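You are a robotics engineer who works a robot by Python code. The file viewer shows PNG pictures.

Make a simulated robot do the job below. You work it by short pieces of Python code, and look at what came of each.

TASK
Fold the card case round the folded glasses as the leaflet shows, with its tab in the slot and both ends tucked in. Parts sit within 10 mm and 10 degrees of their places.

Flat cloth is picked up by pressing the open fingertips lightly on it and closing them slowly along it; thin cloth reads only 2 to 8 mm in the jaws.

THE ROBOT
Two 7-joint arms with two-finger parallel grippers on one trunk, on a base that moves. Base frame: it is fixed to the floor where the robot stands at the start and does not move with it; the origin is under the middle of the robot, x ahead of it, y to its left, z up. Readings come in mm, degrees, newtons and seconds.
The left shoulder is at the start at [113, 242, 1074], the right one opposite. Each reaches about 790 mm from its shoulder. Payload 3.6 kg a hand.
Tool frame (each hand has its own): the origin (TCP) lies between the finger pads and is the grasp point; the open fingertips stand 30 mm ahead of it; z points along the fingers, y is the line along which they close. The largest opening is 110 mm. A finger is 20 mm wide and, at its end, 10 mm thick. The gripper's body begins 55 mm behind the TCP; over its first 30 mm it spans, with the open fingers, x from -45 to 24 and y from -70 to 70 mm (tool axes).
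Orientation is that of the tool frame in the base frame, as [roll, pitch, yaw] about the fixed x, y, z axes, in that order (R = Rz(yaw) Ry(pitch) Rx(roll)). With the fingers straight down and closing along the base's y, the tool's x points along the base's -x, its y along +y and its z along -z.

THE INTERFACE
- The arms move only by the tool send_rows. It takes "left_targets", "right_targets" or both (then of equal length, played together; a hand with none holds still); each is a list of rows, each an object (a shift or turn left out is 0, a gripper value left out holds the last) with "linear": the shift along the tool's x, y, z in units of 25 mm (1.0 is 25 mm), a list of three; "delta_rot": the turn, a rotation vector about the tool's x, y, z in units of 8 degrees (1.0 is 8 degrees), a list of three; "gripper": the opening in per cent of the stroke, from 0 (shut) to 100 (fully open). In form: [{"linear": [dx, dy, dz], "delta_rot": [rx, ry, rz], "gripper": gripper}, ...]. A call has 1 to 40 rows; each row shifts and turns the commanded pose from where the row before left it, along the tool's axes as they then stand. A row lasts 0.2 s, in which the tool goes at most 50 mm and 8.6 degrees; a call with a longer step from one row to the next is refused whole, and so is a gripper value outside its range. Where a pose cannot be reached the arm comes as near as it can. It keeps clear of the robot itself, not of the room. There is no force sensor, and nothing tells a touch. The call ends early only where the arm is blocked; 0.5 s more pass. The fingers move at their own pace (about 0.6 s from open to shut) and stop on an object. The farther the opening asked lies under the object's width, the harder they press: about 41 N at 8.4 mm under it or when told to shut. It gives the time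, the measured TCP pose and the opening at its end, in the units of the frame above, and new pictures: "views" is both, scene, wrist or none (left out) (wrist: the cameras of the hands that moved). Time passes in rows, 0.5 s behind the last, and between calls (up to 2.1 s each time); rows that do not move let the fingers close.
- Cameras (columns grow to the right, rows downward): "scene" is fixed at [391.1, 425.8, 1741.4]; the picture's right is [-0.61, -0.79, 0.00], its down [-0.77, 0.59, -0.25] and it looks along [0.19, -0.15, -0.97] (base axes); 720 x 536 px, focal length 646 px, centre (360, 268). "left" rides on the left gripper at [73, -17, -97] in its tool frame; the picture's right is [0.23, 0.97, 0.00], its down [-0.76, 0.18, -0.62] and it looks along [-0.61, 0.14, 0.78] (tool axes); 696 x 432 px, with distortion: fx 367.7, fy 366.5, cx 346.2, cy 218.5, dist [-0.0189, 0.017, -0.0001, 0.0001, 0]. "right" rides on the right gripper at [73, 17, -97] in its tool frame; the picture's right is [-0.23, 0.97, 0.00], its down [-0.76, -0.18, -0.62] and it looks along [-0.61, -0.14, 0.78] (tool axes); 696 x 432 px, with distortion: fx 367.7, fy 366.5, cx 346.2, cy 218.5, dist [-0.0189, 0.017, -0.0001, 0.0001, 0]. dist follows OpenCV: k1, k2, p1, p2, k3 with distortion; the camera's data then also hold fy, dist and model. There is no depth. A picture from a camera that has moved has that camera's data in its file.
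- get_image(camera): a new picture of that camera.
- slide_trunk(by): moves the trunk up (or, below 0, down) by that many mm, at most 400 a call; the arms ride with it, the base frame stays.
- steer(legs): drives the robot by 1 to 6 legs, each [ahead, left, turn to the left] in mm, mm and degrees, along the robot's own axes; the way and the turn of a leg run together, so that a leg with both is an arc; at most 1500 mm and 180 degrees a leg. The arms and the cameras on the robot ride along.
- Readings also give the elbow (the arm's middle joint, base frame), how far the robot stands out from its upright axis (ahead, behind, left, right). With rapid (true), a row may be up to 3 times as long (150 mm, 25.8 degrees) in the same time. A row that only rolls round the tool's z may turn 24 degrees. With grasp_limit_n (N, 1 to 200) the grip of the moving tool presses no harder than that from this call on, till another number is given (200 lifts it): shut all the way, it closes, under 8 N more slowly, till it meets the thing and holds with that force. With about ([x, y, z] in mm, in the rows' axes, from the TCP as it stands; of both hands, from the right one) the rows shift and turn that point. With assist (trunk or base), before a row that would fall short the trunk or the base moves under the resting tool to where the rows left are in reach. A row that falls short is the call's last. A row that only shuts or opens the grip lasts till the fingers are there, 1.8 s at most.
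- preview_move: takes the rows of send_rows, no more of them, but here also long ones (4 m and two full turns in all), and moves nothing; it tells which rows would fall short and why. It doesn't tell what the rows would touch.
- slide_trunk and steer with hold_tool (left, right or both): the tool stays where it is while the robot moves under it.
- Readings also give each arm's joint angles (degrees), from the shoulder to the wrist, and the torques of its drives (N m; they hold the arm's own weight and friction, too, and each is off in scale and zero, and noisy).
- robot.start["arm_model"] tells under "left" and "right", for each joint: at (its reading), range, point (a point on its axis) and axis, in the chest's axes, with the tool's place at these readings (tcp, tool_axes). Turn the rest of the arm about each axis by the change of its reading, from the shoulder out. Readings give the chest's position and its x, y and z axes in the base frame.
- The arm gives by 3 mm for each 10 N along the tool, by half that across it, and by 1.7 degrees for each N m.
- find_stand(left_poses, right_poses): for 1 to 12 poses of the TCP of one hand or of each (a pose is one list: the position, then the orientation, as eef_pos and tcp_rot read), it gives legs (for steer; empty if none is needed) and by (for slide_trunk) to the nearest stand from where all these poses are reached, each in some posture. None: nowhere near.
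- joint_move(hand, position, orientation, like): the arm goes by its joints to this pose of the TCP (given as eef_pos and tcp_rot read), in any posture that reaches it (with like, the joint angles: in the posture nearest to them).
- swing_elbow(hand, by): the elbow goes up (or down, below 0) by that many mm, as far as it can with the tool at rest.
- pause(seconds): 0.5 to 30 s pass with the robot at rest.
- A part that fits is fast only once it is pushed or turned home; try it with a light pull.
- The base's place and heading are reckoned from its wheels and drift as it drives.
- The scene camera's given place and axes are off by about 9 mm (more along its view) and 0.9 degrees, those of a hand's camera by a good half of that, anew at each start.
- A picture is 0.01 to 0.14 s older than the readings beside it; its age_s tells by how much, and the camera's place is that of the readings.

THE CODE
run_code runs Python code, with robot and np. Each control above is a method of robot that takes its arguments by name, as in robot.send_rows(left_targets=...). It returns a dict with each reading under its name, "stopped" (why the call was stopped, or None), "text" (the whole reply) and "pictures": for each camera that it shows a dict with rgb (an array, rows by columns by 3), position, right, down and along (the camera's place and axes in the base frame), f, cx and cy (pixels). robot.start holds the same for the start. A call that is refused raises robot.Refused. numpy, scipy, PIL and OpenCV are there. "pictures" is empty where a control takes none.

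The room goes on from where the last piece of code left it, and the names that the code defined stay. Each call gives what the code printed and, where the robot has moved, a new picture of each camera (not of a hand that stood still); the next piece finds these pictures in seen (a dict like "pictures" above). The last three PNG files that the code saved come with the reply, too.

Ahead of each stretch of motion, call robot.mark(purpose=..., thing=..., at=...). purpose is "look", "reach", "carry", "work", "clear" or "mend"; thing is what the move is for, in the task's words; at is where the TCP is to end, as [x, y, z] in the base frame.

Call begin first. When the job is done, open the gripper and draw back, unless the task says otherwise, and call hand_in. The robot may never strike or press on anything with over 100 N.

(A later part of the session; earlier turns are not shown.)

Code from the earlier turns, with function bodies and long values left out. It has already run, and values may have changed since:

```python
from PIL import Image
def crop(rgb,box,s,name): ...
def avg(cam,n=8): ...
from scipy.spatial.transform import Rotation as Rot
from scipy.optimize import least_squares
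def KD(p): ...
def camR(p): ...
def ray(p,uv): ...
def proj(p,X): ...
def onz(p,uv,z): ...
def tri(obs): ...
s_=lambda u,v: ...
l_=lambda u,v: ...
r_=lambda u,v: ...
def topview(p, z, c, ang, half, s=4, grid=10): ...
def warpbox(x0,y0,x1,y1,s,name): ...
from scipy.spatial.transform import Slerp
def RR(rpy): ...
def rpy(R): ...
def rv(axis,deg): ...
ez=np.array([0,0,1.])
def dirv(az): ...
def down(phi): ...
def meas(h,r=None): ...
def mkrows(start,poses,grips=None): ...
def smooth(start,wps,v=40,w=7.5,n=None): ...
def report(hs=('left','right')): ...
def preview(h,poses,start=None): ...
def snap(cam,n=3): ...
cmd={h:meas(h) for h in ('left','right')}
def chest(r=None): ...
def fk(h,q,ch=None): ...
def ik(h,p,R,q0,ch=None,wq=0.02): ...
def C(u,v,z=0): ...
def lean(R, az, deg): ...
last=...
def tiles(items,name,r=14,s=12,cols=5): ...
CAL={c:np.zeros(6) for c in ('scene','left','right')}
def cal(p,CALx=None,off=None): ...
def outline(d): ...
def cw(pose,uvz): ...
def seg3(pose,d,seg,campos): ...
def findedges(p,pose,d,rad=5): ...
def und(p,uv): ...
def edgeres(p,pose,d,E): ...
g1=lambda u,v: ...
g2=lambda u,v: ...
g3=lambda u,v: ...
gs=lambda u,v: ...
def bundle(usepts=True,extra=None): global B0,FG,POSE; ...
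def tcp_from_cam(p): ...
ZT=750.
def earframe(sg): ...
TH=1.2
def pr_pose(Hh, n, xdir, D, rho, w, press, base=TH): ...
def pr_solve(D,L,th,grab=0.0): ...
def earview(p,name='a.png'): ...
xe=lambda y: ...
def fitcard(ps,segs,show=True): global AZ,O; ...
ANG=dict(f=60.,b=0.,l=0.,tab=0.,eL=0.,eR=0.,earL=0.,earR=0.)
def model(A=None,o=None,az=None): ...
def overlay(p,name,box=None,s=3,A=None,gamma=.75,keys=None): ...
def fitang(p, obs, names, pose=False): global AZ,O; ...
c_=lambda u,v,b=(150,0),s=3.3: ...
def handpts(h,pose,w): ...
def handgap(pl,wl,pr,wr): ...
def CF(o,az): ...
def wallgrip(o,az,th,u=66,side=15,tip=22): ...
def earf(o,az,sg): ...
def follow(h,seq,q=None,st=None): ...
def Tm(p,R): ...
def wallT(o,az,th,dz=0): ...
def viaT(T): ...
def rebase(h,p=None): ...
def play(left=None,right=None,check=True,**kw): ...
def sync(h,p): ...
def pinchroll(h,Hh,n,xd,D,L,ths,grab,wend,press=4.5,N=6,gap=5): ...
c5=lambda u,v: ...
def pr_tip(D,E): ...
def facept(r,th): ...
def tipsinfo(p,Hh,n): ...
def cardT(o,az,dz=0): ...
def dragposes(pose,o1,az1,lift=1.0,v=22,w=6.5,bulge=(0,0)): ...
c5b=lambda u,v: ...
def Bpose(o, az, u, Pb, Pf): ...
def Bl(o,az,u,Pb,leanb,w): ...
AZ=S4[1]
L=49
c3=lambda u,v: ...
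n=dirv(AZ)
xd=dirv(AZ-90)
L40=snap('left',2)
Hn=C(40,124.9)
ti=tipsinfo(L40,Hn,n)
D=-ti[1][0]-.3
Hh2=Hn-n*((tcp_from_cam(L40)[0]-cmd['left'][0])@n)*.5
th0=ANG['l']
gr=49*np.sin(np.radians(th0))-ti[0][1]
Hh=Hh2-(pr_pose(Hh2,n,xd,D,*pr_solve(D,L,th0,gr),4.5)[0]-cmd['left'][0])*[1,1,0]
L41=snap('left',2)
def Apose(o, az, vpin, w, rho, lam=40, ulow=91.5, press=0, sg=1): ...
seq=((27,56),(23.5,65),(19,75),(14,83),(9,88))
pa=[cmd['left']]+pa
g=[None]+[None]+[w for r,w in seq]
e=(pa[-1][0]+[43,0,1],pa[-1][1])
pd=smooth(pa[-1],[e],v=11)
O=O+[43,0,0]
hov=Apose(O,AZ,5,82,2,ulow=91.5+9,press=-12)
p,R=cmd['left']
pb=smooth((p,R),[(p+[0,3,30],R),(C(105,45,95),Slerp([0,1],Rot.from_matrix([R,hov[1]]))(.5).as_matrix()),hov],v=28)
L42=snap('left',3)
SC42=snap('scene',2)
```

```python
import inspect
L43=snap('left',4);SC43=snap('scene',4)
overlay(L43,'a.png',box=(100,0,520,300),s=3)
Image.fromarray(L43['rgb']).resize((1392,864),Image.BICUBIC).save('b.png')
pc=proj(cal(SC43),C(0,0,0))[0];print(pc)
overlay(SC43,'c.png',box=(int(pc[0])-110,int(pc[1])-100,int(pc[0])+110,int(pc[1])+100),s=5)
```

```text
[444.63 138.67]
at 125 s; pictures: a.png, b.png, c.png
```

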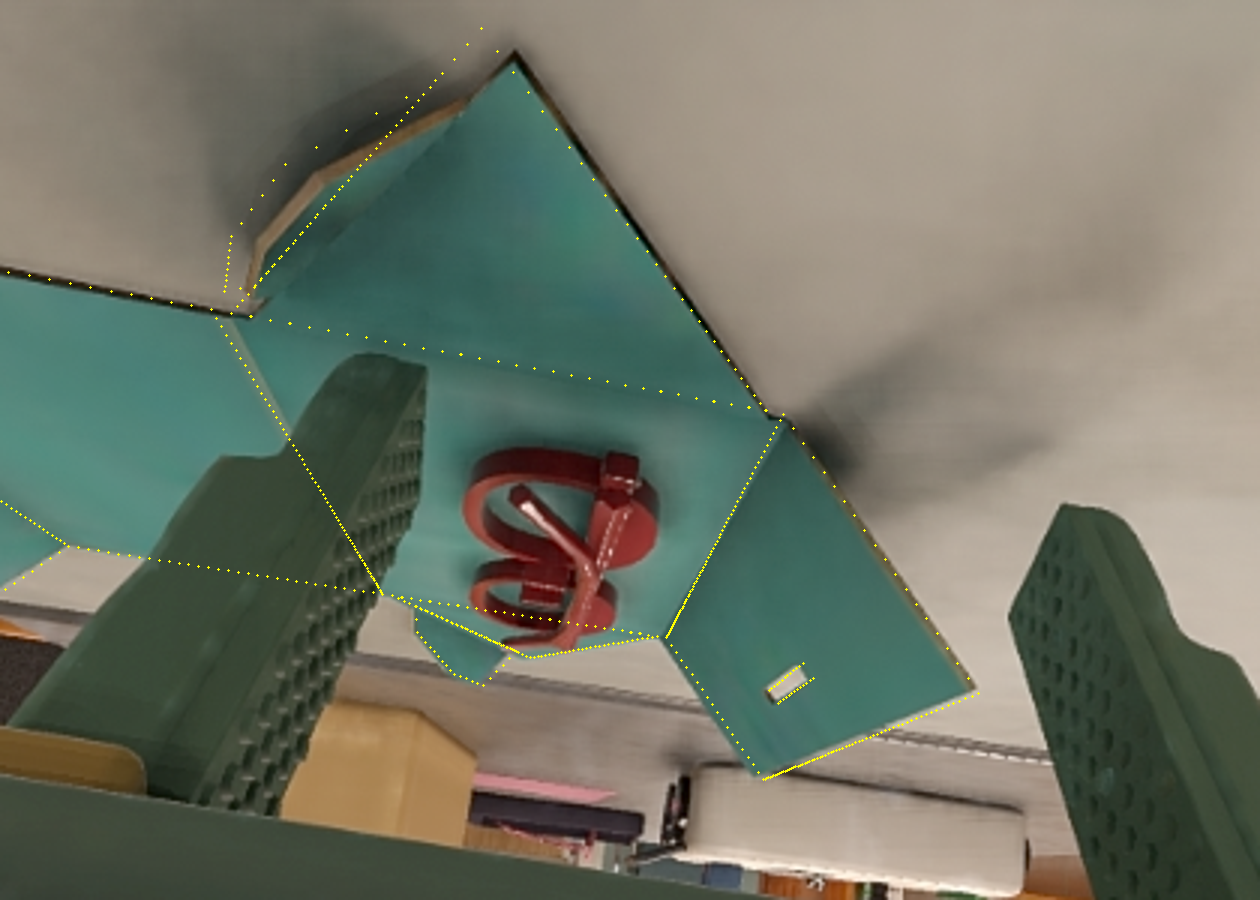

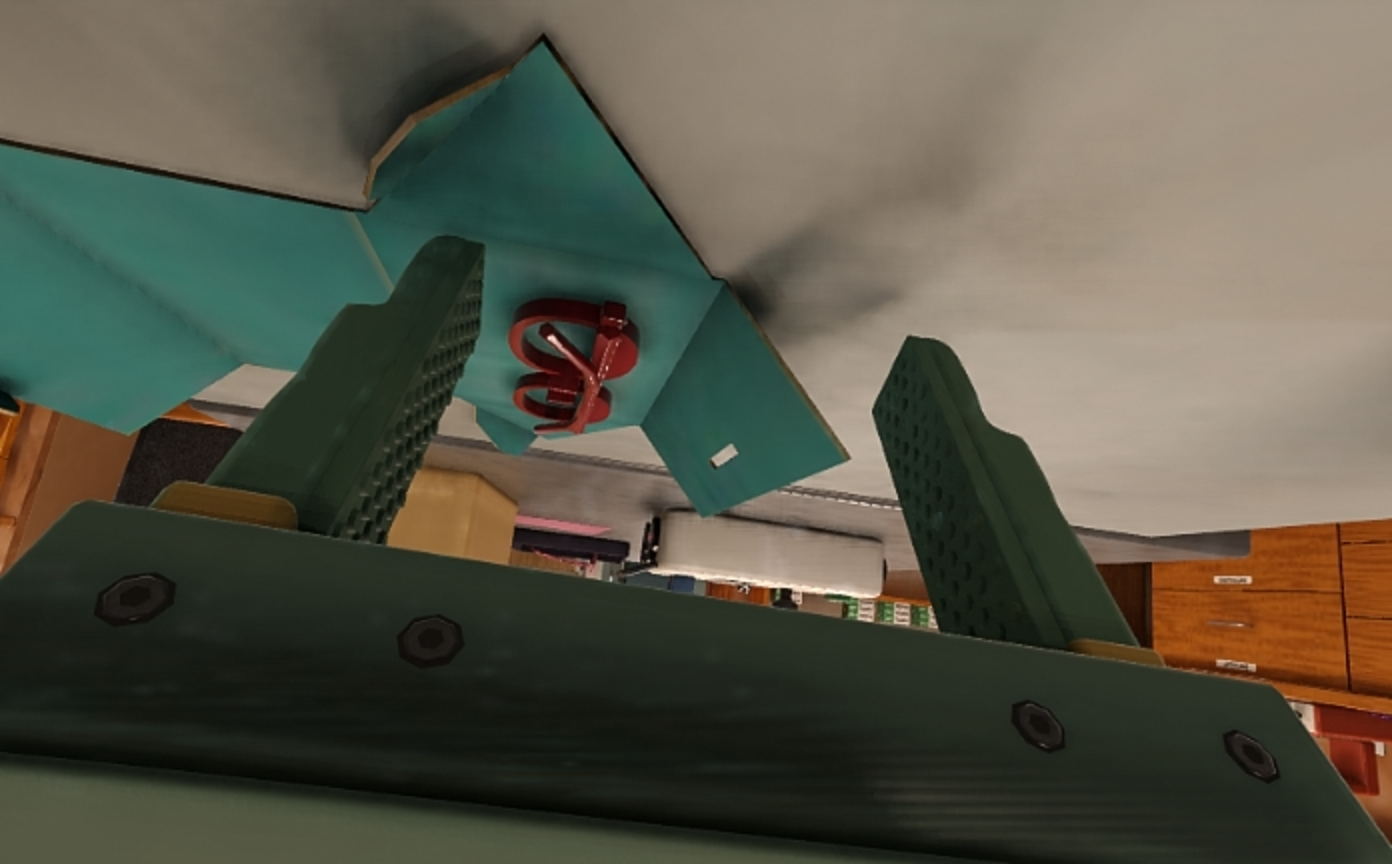

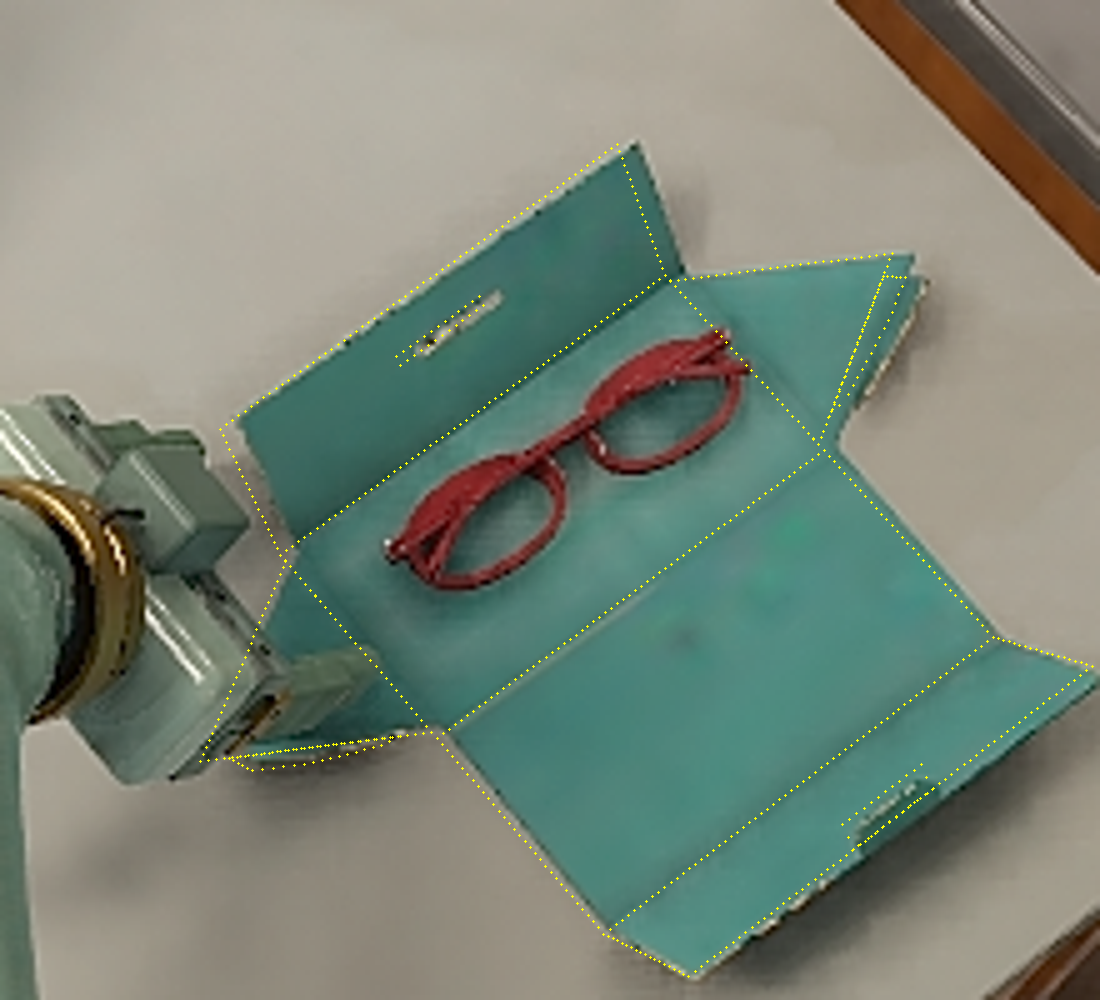

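```python
for nm,uv in (('apex',(515,52)),('notch',(252,315)),('v0',(768,416)),('backhinge',(232,318)),('fronthinge',(785,420)),('far back',(385,596)),('far front',(667,637))):
    X=onz(cal(L43),c3(*uv),ZT+1.0);d=np.ravel(X)-O;print(nm,round(d@dirv(AZ-90),1),round(d@dirv(AZ),1))
crop(L43,(165,5,385,155),'a.png',6) if False else None
im=Image.fromarray((255*(L43['rgb']/255.)**.7).astype(np.uint8)).crop((165,5,385,155)).resize((1320,900),Image.BICUBIC);im.save('a.png')
print(tcp_from_cam(L43)[0],meas('left')[0],cmd['left'][0])
```

```text
apex 146.4 -2.9
notch 83.9 34.9
v0 81.7 -38.5
backhinge 81.8 38.1
fronthinge 81.4 -41.2
far back -82.4 40.0
far front -79.6 -40.5
[704.83 153.21 793.61] [704.1 152.1 793.3] [706.53 151.08 794.04]
at 125 s; pictures: a.png
```

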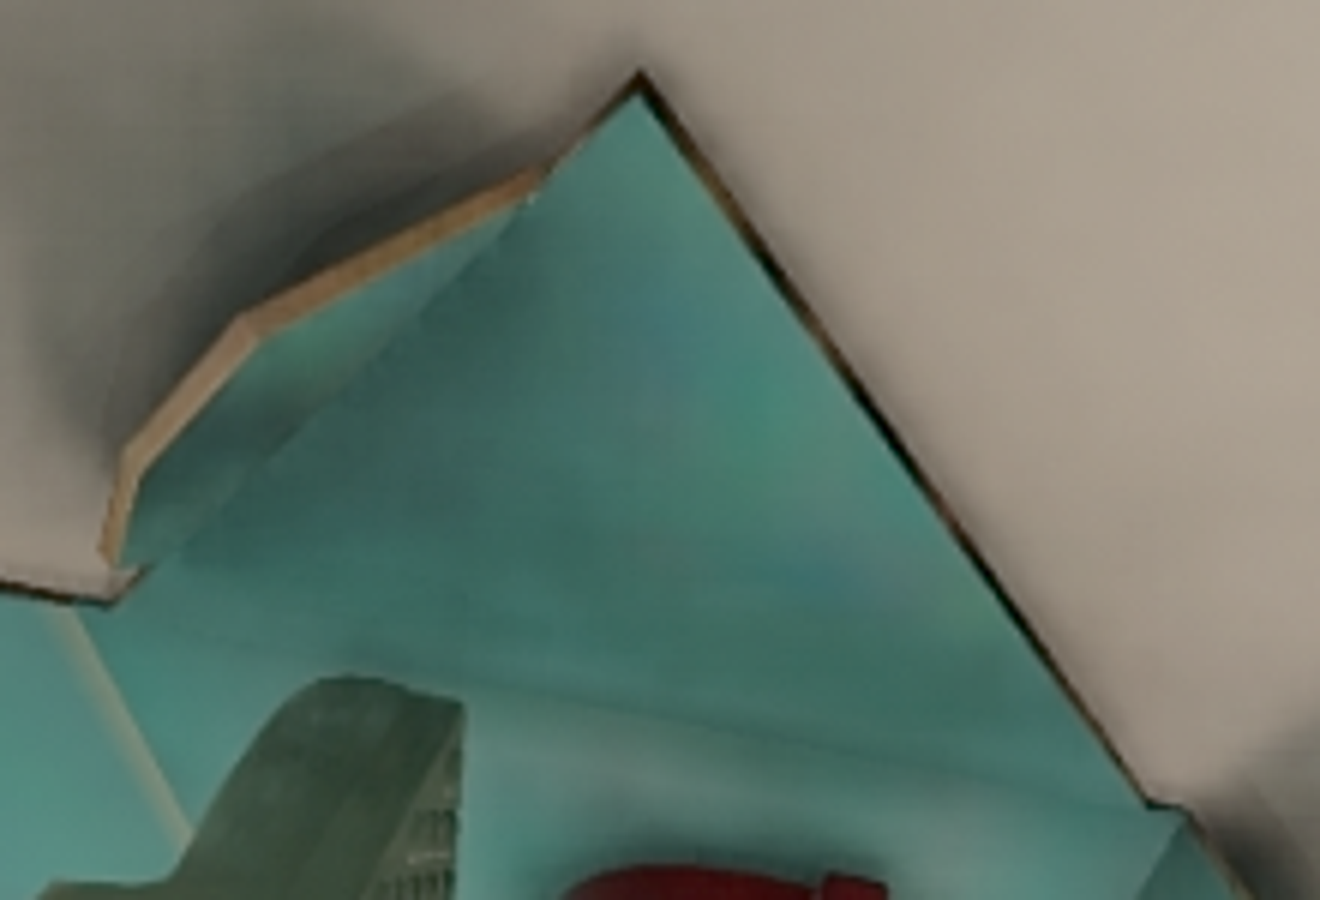

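```python
c6=lambda u,v:c_(u,v,(165,5),6)
c2=lambda u,v:c_(u,v,(0,0),2)
obs=[('triR',1,c6(640,80)),('triR',2,c6(113,603)),('triR',0,c6(1150,804)),('floor',2,c6(66,603)),('floor',1,c6(1185,812)),('floor',3,c3(385,596)),('floor',0,c3(667,637)),
 ('front',2,c3(976,688)),('front',3,c3(762,778)),('back',3,c2(246,364)),('lid',3,c2(135,432))]
def f(x):
    M=model({'f':x[0],'eR':x[1],'l':x[2]},O+[x[3],x[4],x[6]],AZ+x[5])
    return np.concatenate([proj(cal(L43),M[k][i])[0]-uv for k,i,uv in obs])
s=least_squares(f,[48,0,49,0,0,0,0]);print(s.x.round(2),s.fun.round(1))
def g(x): return f(np.r_[x,0])
s2=least_squares(g,[48,0,49,0,0,0]);print(s2.x.round(2),s2.fun.round(1))
def g(x): return f(np.r_[x[0],0,x[1:]])
s3=least_squares(g,[48,49,0,0,0,0]);print(s3.x.round(2),s3.fun.round(1))
print(CAL)
```

```text
[47.98 -0.14 45.77  0.61 -4.1  -0.65 -1.29] [-1.1 -0.2  0.1  1.   0.2 -0.1  1.4 -0.2  0.1 -0.3 -0.2 -1.  -0.8 -0.2  0.6  0.8 -0.5 -0.6  1.  -0.5 -0.9  0.7]
[47.95 -0.05 45.4   0.87 -2.35 -0.58] [-1.8 -0.3 -1.1  1.9  1.1  1.1  0.   0.7  1.   0.8 -0.4  0.  -0.4  0.9  2.4  3.   0.1  0.7  0.3  0.5 -2.2  1.6]
[48.05 45.81  0.63 -3.98 -0.65 -1.29] [-1.2  0.   0.1  0.9  0.3 -0.2  1.3 -0.4  0.2 -0.4 -0.2 -1.  -0.8 -0.2  0.7  0.8 -0.5 -0.6  1.  -0.6 -0.9  0.7]
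{'scene': array([ 6.  ,  8.58,  5.3 , -0.26, -0.57, -0.54]), 'left': array([ 0.91, -0.79,  0.26,  0.23, -0.4 , -0.28]), 'right': array([-0.09,  4.46,  3.08, -0.49,  0.37, -0.49])}
at 125 s; pictures: none, as the robot has not moved
```

```python
O=O+[.62,-4.0,0];AZ=AZ-.65;ANG.update(f=48.,l=46.)
sync('left',L43)
p1=Apose(O,AZ,5,71,2,ulow=92.5,press=-2);p2=Apose(O,AZ,5,71,2,ulow=90,press=5.3)
path=smooth(cmd['left'],[p1,p2],v=7)
robot.mark(purpose='reach',thing='card case, right end, beside the front wall',at=p2[0].round(1).tolist())
play(left=path,gl=71)
L44=snap('left',3);overlay(L44,'a.png',box=(100,0,520,300),s=3)
print(tcp_from_cam(L44)[0],cmd['left'][0],last['left_gripper_width'])
```

```text
left pos [706.1 137.2 780.8] err [3.17 1.01 4.25] roterr [-0.42  0.32  0.06] w 71.4 q [59.8, 31.2, -42.6, 82.3, 111.3, -93.4, -32.3] elbow [444.0, 384.9, 889.1]
[705.35 137.82 782.01] [702.93 136.19 776.55] 71.4
at 126 s; pictures: scene, left, a.png
```

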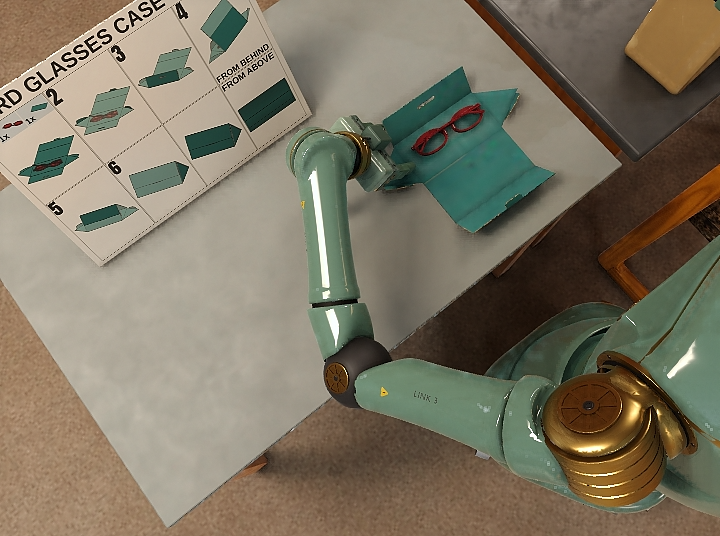

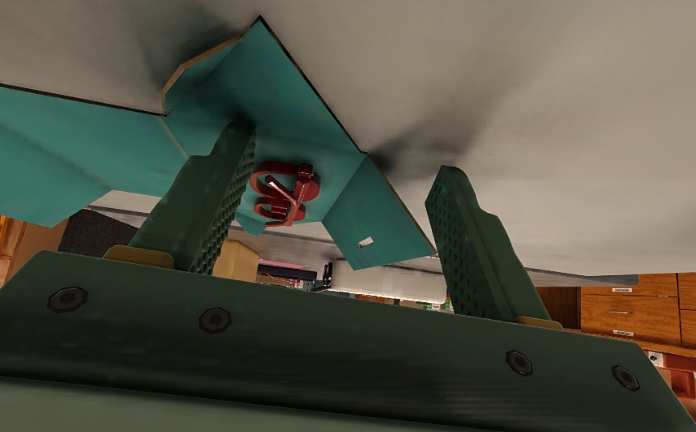

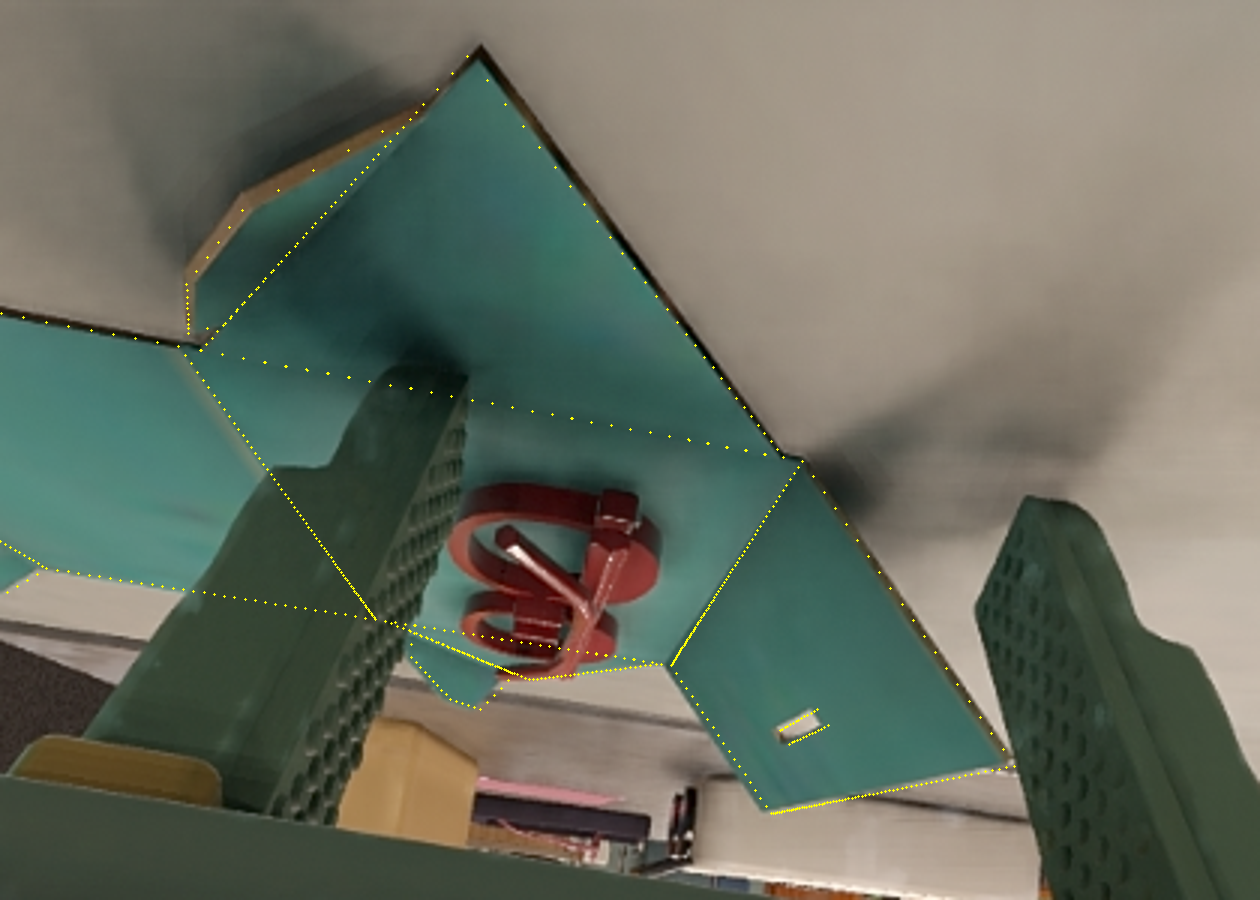

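```python
ws=np.linspace(71,37,10)[1:];rh=np.linspace(2,7,10)[1:]
path=[Apose(O,AZ,5,w,r,ulow=90,press=5.0) for w,r in zip(ws,rh)]
path.append(path[-1])
robot.mark(purpose='work',thing='front wall of the card case',at=path[-1][0].round(1).tolist())
play(left=path,gl=[None]+list(ws),grasp_limit_n=200)
ANG['f']=118.
L45=snap('left',3);overlay(L45,'a.png',box=(100,0,520,300),s=3)
print(tcp_from_cam(L45)[0],cmd['left'][0],last['left_gripper_width'])
```

```text
left pos [687.3 136.3 783.4] err [4.03 0.09 5.04] roterr [-0.75  0.08  0.38] w 36.8 q [54.0, 33.9, -39.6, 91.8, 105.4, -89.0, -32.5] elbow [422.3, 401.1, 879.0]
[687.   137.44 783.24] [683.27 136.21 778.36] 36.8
at 128 s; pictures: scene, left, a.png
```

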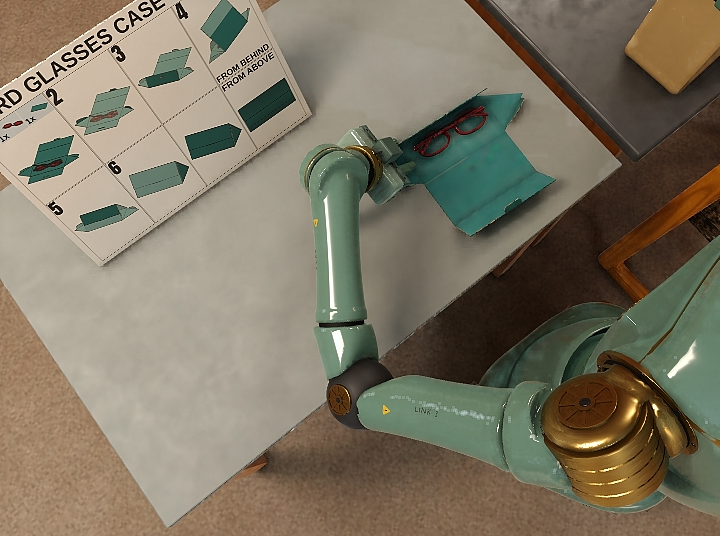

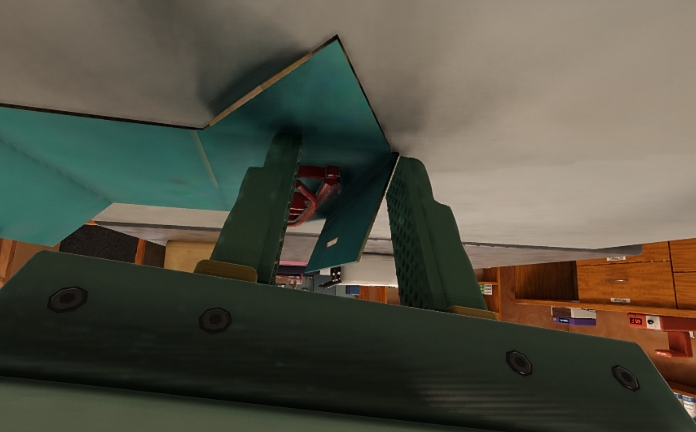

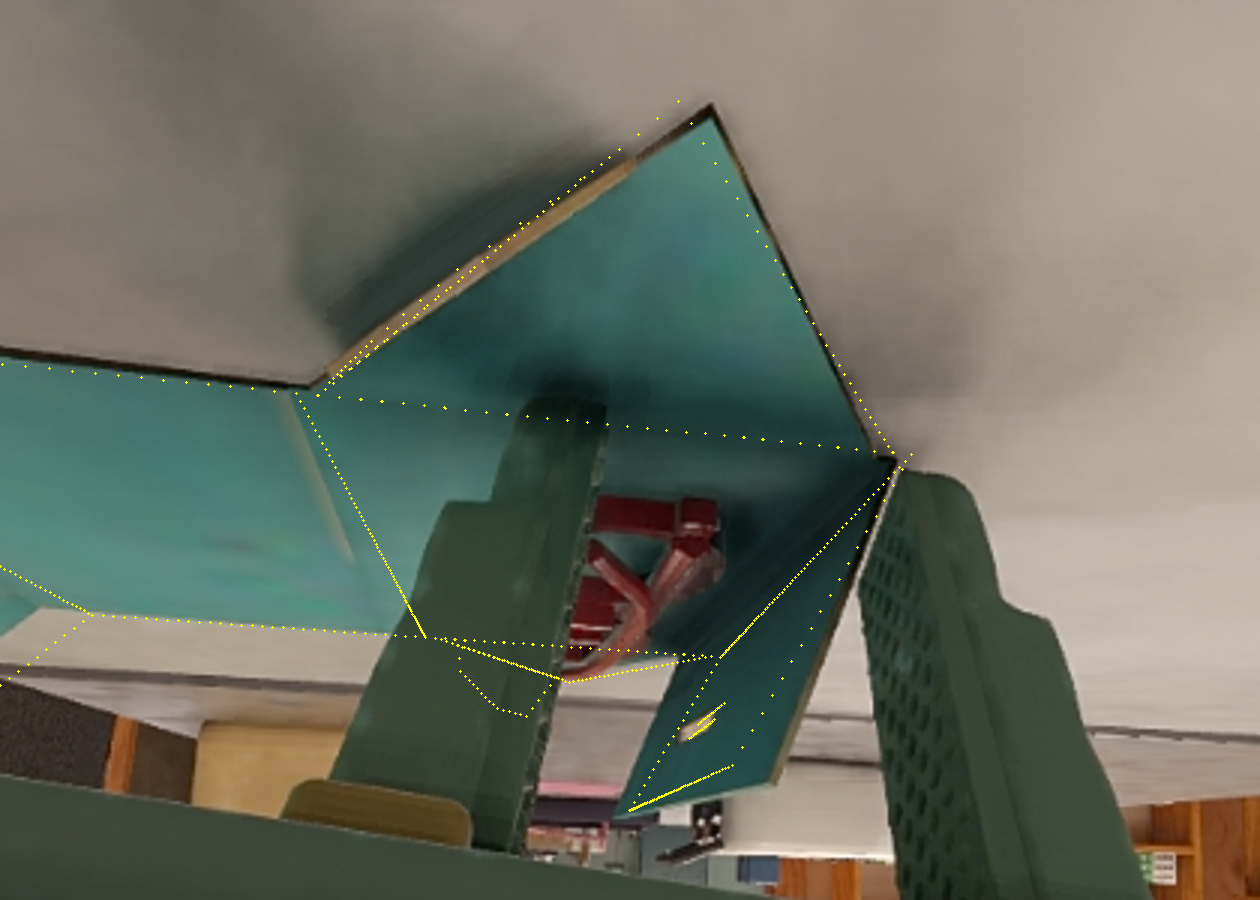

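```python
def fit2(p,obs,names,pose=True,dz=True,setit=True):
    global O,AZ
    n=len(names)
    def f(x):
        M=model(dict(zip(names,x[:n])),O+(np.array([x[n],x[n+1],x[n+3]]) if pose else 0),AZ+(x[n+2] if pose else 0))
        return np.concatenate([proj(cal(o[0] if len(o)==4 else p),M[o[-3]][o[-2]])[0]-o[-1] for o in obs]+([x[n:n+3]*.02,[x[n+3]*(.3 if dz else 30)]] if pose else []))
    s=least_squares(f,[ANG[k] for k in names]+([0,0,0,0] if pose else []))
    print(dict(zip(names,s.x[:n].round(1).tolist())),'d',s.x[n:].round(2),'res',s.fun.round(1))
    if setit:
        ANG.update(zip(names,map(float,s.x[:n])))
        if pose: O=O+[s.x[n],s.x[n+1],0];AZ=AZ+s.x[n+2]
    print(O,AZ)
    return s.x
obs=[('triR',1,c3(711,107)),('triR',2,c3(312,387)),('triR',0,c3(875,457)),('floor',2,c3(283,389)),('floor',1,c3(895,460)),('floor',0,c3(680,657)),
 ('front',2,c3(776,783)),('front',3,c3(613,817)),('back',3,c3(38,607))]
fit2(L45,obs,['f'])
SC45=snap('scene',3)
overlay(L45,'a.png',box=(0,0,480,320),s=3)
pc=proj(cal(SC45),C(0,0,0))[0]
overlay(SC45,'c.png',box=(int(pc[0])-100,int(pc[1])-90,int(pc[0])+120,int(pc[1])+110),s=5)
```

```text
{'f': 109.1} d [-5.95 -1.08 -3.35 -0.69] res [ 0.   1.2 -1.1 -0.2  0.7 -0.3  1.1 -1.8 -0.  -0.6  0.5 -0.9 -1.1  1.6  0.5  0.8 -0.1 -0.9 -0.1 -0.  -0.1 -0.2]
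[667.44  33.21 750.  ] 176.604018314851
at 128 s; pictures: a.png, c.png
```

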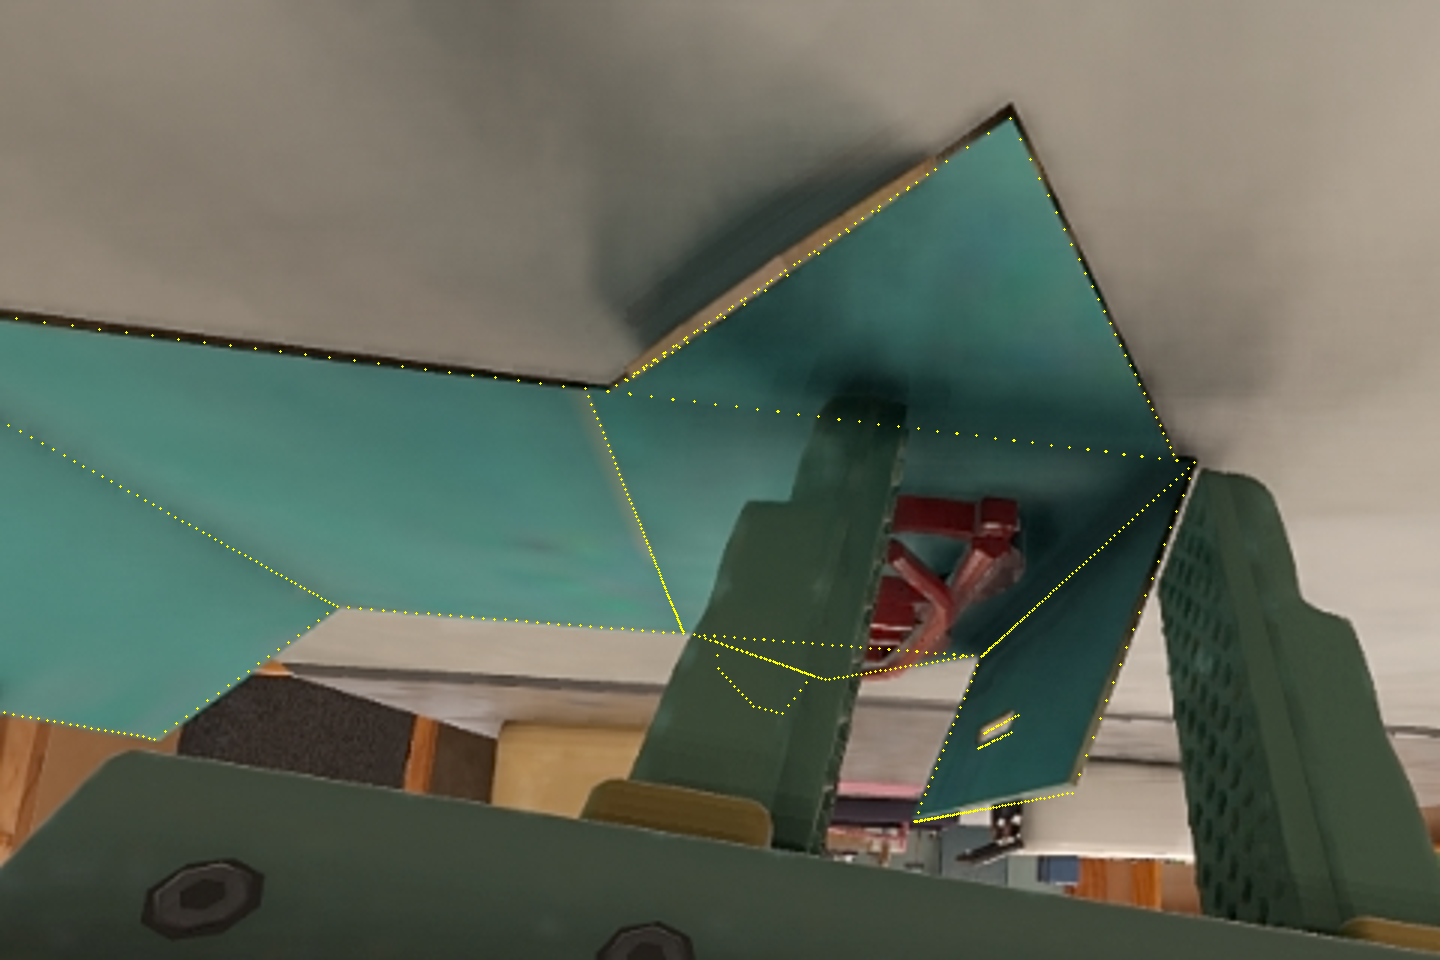

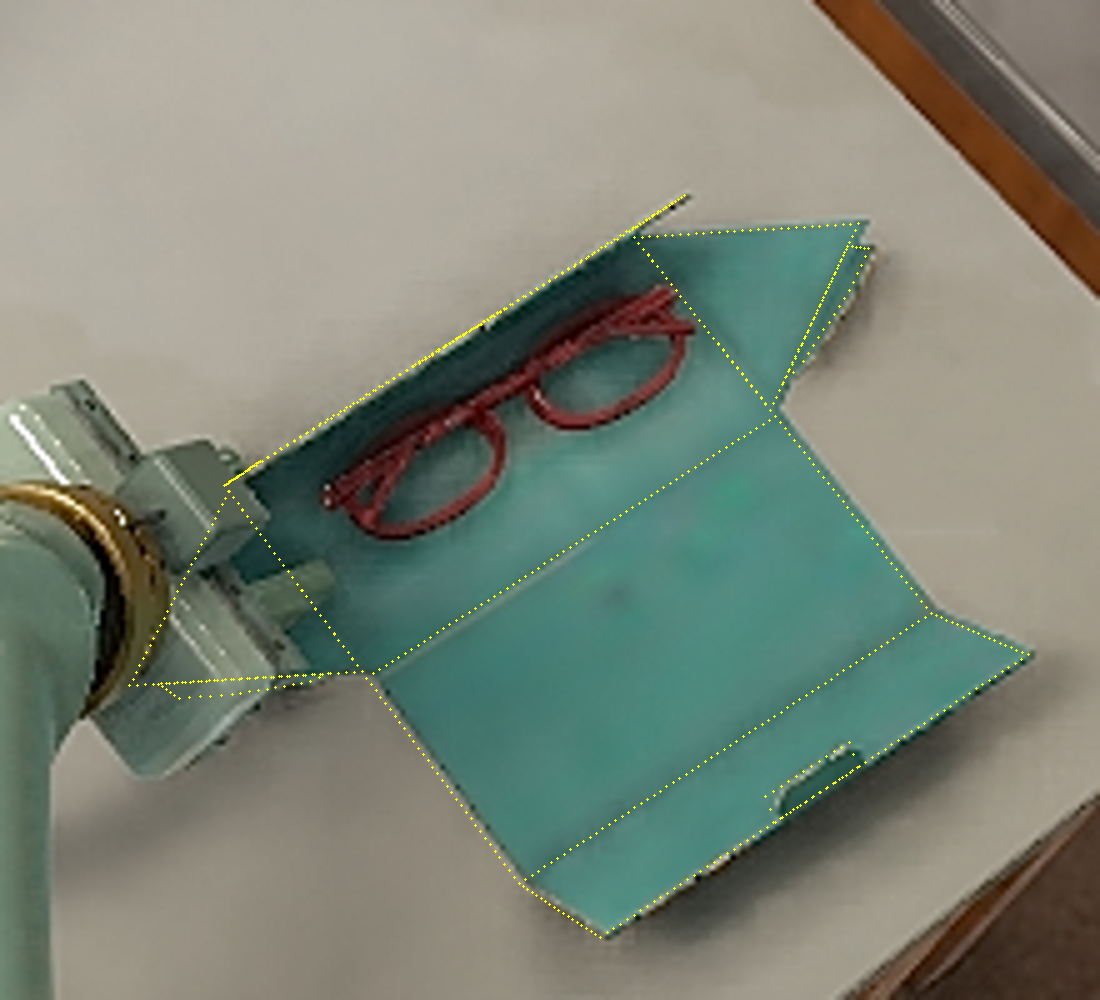

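```python
HB=np.array([41.,.6]);Lb=84.2
e2=lambda a:np.array([np.cos(np.radians(a)),np.sin(np.radians(a))])
ridge=lambda b:HB+Lb*e2(b)
onback=lambda b,r:HB+r*e2(b)+.6*e2(b-90)
onlid=lambda b,g,d:ridge(b)+d*e2(b+g)+.6*e2(b+g-90)
pl=meas('left')
for u in (-20,-10,0,10,20):
    gaps=[handgap(pl,34,Bl(O,AZ,u,onlid(95,55,15),38,70),70),handgap(pl,34,Bl(O,AZ,u,onback(120,58),35,70),70)]
    for g in (46,80,120):
        ps,w=Bpose(O,AZ,u,onback(120.5,58),onlid(120.5,g,30));gaps.append(handgap(pl,34,ps,w))
    print(u,gaps)
uB=0
pre=Bl(O,AZ,uB,(147,10),38,70);print(pre[0],pre[1])
up=(pre[0]-70*pre[1][:,2]+[-5,0,0],pre[1])
mid=(np.array([480.,-90,960]),Slerp([0,1],Rot.from_matrix([cmd['right'][1],pre[1]]))(.65).as_matrix())
path=smooth(cmd['right'],[mid,up,pre],v=35);print(len(path))
arc=[Bl(O,AZ,uB,onlid(b,54,15),38,70) for b in range(0,100,12)]
preview('right',path+arc)
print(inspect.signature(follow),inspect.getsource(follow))
```

```text
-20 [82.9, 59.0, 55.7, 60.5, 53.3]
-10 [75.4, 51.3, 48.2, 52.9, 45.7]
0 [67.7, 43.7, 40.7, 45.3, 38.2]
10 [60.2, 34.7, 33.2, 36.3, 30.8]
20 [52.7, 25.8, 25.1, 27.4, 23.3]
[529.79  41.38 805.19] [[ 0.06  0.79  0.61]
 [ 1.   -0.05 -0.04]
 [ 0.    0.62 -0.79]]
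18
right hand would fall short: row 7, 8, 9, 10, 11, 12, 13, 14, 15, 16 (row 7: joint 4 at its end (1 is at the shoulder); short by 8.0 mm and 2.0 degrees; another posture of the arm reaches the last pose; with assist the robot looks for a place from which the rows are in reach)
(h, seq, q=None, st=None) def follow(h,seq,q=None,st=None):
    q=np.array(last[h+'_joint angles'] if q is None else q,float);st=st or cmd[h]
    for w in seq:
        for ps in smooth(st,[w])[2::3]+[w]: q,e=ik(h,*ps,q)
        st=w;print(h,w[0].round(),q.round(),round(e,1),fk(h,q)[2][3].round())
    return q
at 128 s; pictures: scene
```

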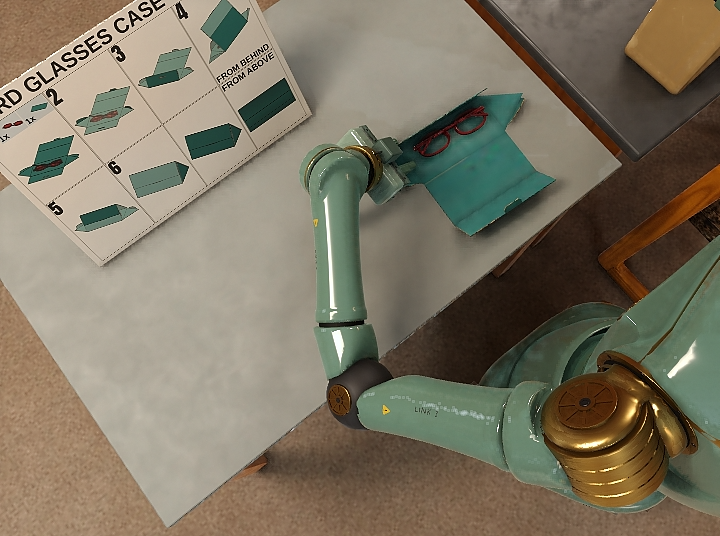

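```python
uB=0
Rv=Bl(O,AZ,uB,(147,10),12,70)[1]
for mp,fr in (((540,-90,970),.7),((545,-60,940),.8),((560,-70,960),.8)):
    mid=(np.array(mp,float),Slerp([0,1],Rot.from_matrix([cmd['right'][1],Rv]))(fr).as_matrix())
    up=Bl(O,AZ,uB,(178,60),32,70)
    path=smooth(cmd['right'],[mid,up,pre],v=35);print(len(path))
    preview('right',path+arc)
q=follow('right',[mid,up,pre]+arc[2::3]+[Bl(O,AZ,uB,onback(120,58),35,70),Bpose(O,AZ,uB,onback(120.5,58),onlid(120.5,120,30))[0]])
```

```text
18
every row is in reach
18
every row is in reach
19
every row is in reach
right [560. -70. 960.] [ 120.   28.  -91.  121. -119.  106.  -46.] 0.0 [ 513. -363. 1150.]
right [504.  43. 854.] [ 119.   -7. -110.  122. -146.  104.   14.] 0.0 [ 534. -176. 1141.]
right [530.  41. 805.] [ 120.  -13. -123.  118. -150.   95.   25.] 0.0 [ 526. -146. 1137.]
right [555.  40. 845.] [ 124.   -8. -119.  117. -146.   95.   17.] 0.0 [ 528. -173. 1161.]
right [599.  37. 883.] [ 127.   -2. -116.  113. -141.   91.    8.] 0.0 [ 527. -201. 1180.]
right [657.  34. 888.] [ 125.    0. -117.  103. -139.   85.   -0.] 0.0 [ 532. -216. 1171.]
right [666.  33. 846.] [ 120.   -0. -119.   99. -139.   82.   -1.] 0.0 [ 540. -214. 1140.]
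right [674.  33. 829.] [ 108.   -1. -107.   64. -102.   94.  -53.] 0.0 [ 546. -207. 1082.]
at 128 s; pictures: scene
```

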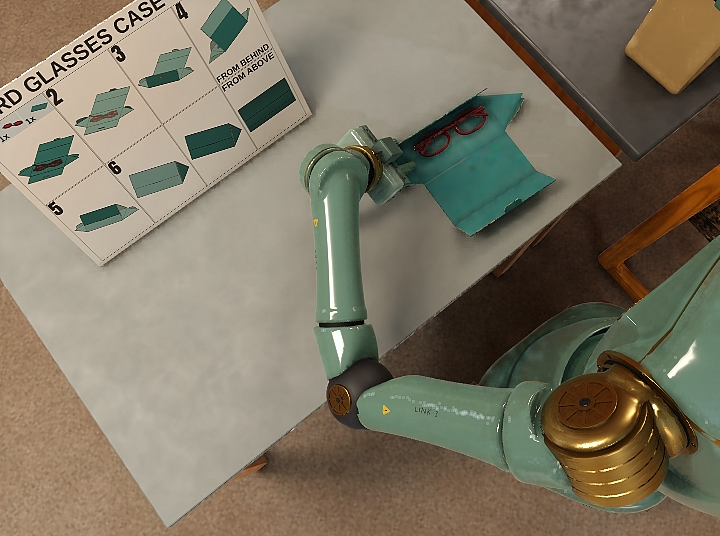

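```python
p,R=cmd['left'];pA=(p-1.7*R[:,1],R)
robot.mark(purpose='work',thing='front wall of the card case',at=pA[0].round(1).tolist())
play(left=[pA,pA],gl=[None,33.5])
pre=Bl(O,AZ,uB,(149,13),38,70);up=Bl(O,AZ,uB,(190,62),32,70)
mid=(np.array((545,-70,950.)),Slerp([0,1],Rot.from_matrix([cmd['right'][1],Rv]))(.8).as_matrix())
path=smooth(cmd['right'],[mid,up,pre],v=35)
robot.mark(purpose='reach',thing='back wall and lid of the card case',at=pre[0].round(1).tolist())
play(right=path,gr=70,grasp_limit_n=200)
L46=snap('left',3);R46=snap('right',3)
overlay(L46,'a.png',box=(0,0,480,320),s=3);overlay(R46,'b.png',s=2)
print(tcp_from_cam(R46)[0],meas('right')[0],cmd['right'][0]);print(tcp_from_cam(L46)[0],meas('left')[0],cmd['left'][0])
```

```text
left pos [685.7 135.5 782.1] err [ 4.11 -0.71  3.94] roterr [-0.65  0.15  0.32] w 34.2 q [53.9, 34.1, -39.7, 92.2, 105.5, -89.1, -32.3] elbow [418.9, 399.8, 877.6]
Traceback (most recent call last):
  File "code76", line 8, in <module>
    play(right=path,gr=70,grasp_limit_n=200)
    ~~~~^^^^^^^^^^^^^^^^^^^^^^^^^^^^^^^^^^^^
  File "code39", line 12, in play
    if 'every row is in reach' not in tx: raise RuntimeError(tx)
                                          ^^^^^^^^^^^^^^^^^^^^^^
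RuntimeError: right hand would fall short: row 17 (row 17: the arm would meet the robot's body; short by 24.0 mm and 3.0 degrees; another posture of the arm reaches the last pose; with assist the robot looks for a place from which the rows are in reach)
at 129 s; pictures: scene
```

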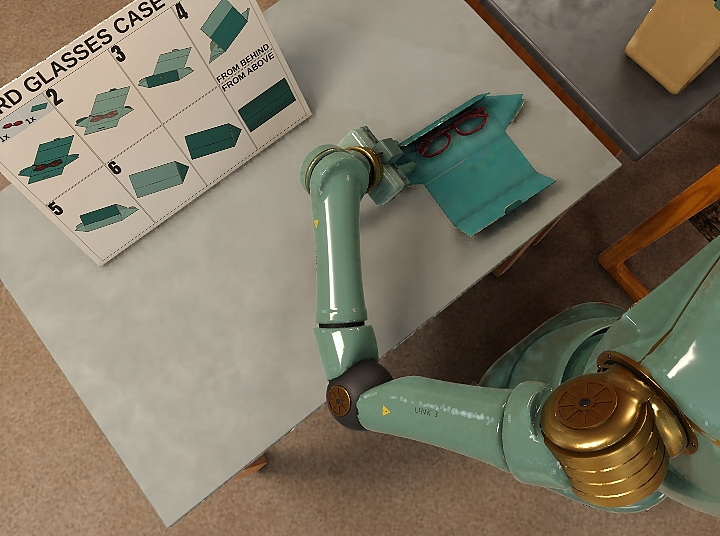

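```python
for u in (0,-20):
  for lb,vv in ((38,149),(36,150),(34,151),(32,153),(34,165),(32,170)):
    pre=Bl(O,AZ,u,(vv,13),lb,70);up=Bl(O,AZ,u,(vv+32,62),lb-10,70)
    mid=(np.array((550,-70,950.)),Slerp([0,1],Rot.from_matrix([cmd['right'][1],Rv]))(.8).as_matrix())
    path=smooth(cmd['right'],[mid,up,pre],v=35)
    tx=robot.preview_move(right_targets=mkrows(cmd['right'],path))['text'];print(u,lb,vv,len(path),tx[:130])
L46=snap('left',3);overlay(L46,'a.png',box=(0,0,480,320),s=3)
```

```text
0 38 149 18 every row is in reach
0 36 150 18 every row is in reach
0 34 151 18 every row is in reach
0 32 153 18 every row is in reach
0 34 165 19 every row is in reach
0 32 170 19 every row is in reach
-20 38 149 18 every row is in reach
-20 36 150 18 every row is in reach
-20 34 151 18 every row is in reach
-20 32 153 18 every row is in reach
-20 34 165 18 every row is in reach
-20 32 170 18 every row is in reach
at 129 s; pictures: scene, a.png
```

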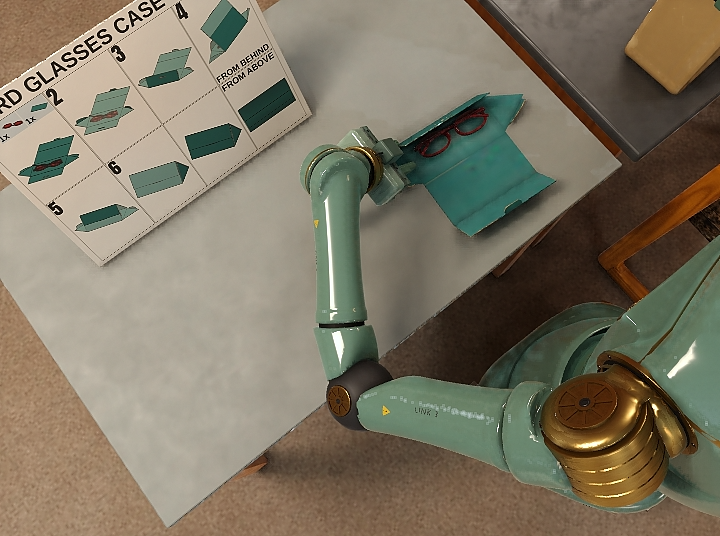

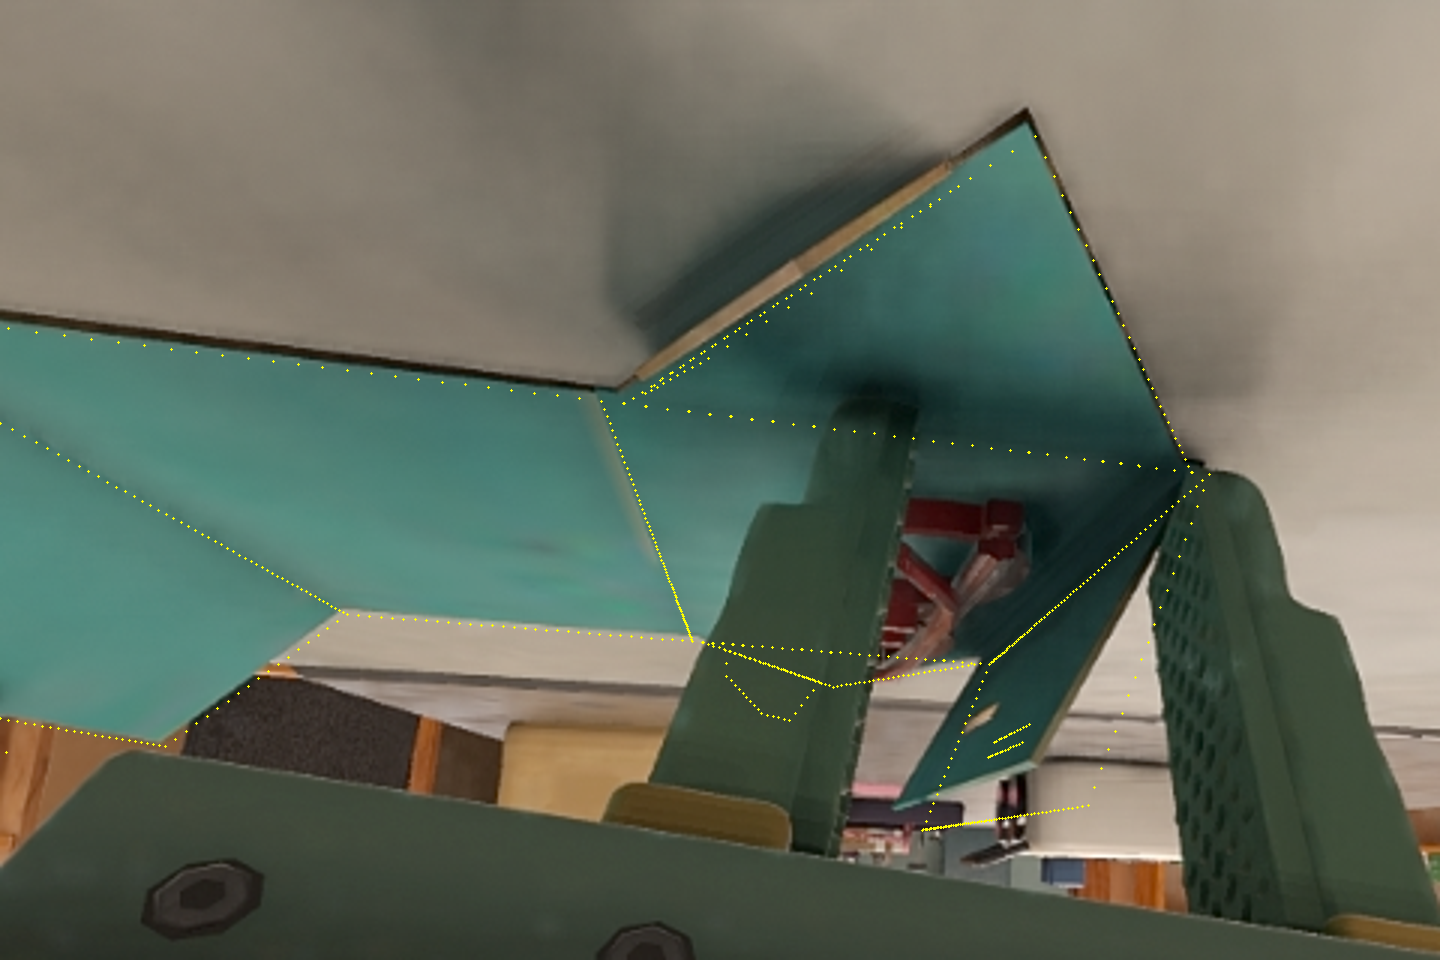

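```python
uB=-5
pre=Bl(O,AZ,uB,(151,13),34,70);up=Bl(O,AZ,uB,(186,62),25,70)
mid=(np.array((550,-70,950.)),Slerp([0,1],Rot.from_matrix([cmd['right'][1],Rv]))(.8).as_matrix())
path=smooth(cmd['right'],[mid,up,pre],v=35)
robot.mark(purpose='reach',thing='back wall and lid of the card case',at=pre[0].round(1).tolist())
play(right=path,gr=70,grasp_limit_n=200)
ANG['f']=118.
L47=snap('left',3);R47=snap('right',3)
overlay(L47,'a.png',box=(0,0,480,320),s=3);overlay(R47,'b.png',s=2)
print(tcp_from_cam(R47)[0],meas('right')[0],cmd['right'][0]);print(tcp_from_cam(L47)[0],meas('left')[0],cmd['left'][0])
```

```text
right pos [527.2  37.9 806.1] err [-1.42  1.46 -1.34] roterr [-0.1   0.01 -0.  ] w 70.1 q [113.8, -7.0, -117.6, 118.1, -153.4, 101.2, 15.0] elbow [540.2, -178.2, 1109.1]
[527.49  38.96 808.68] [527.2  37.9 806.1] [528.62  36.44 807.44]
[684.69 137.15 781.65] [685.4 135.5 782. ] [681.59 136.21 778.16]
at 133 s; pictures: scene, right, a.png, b.png
```

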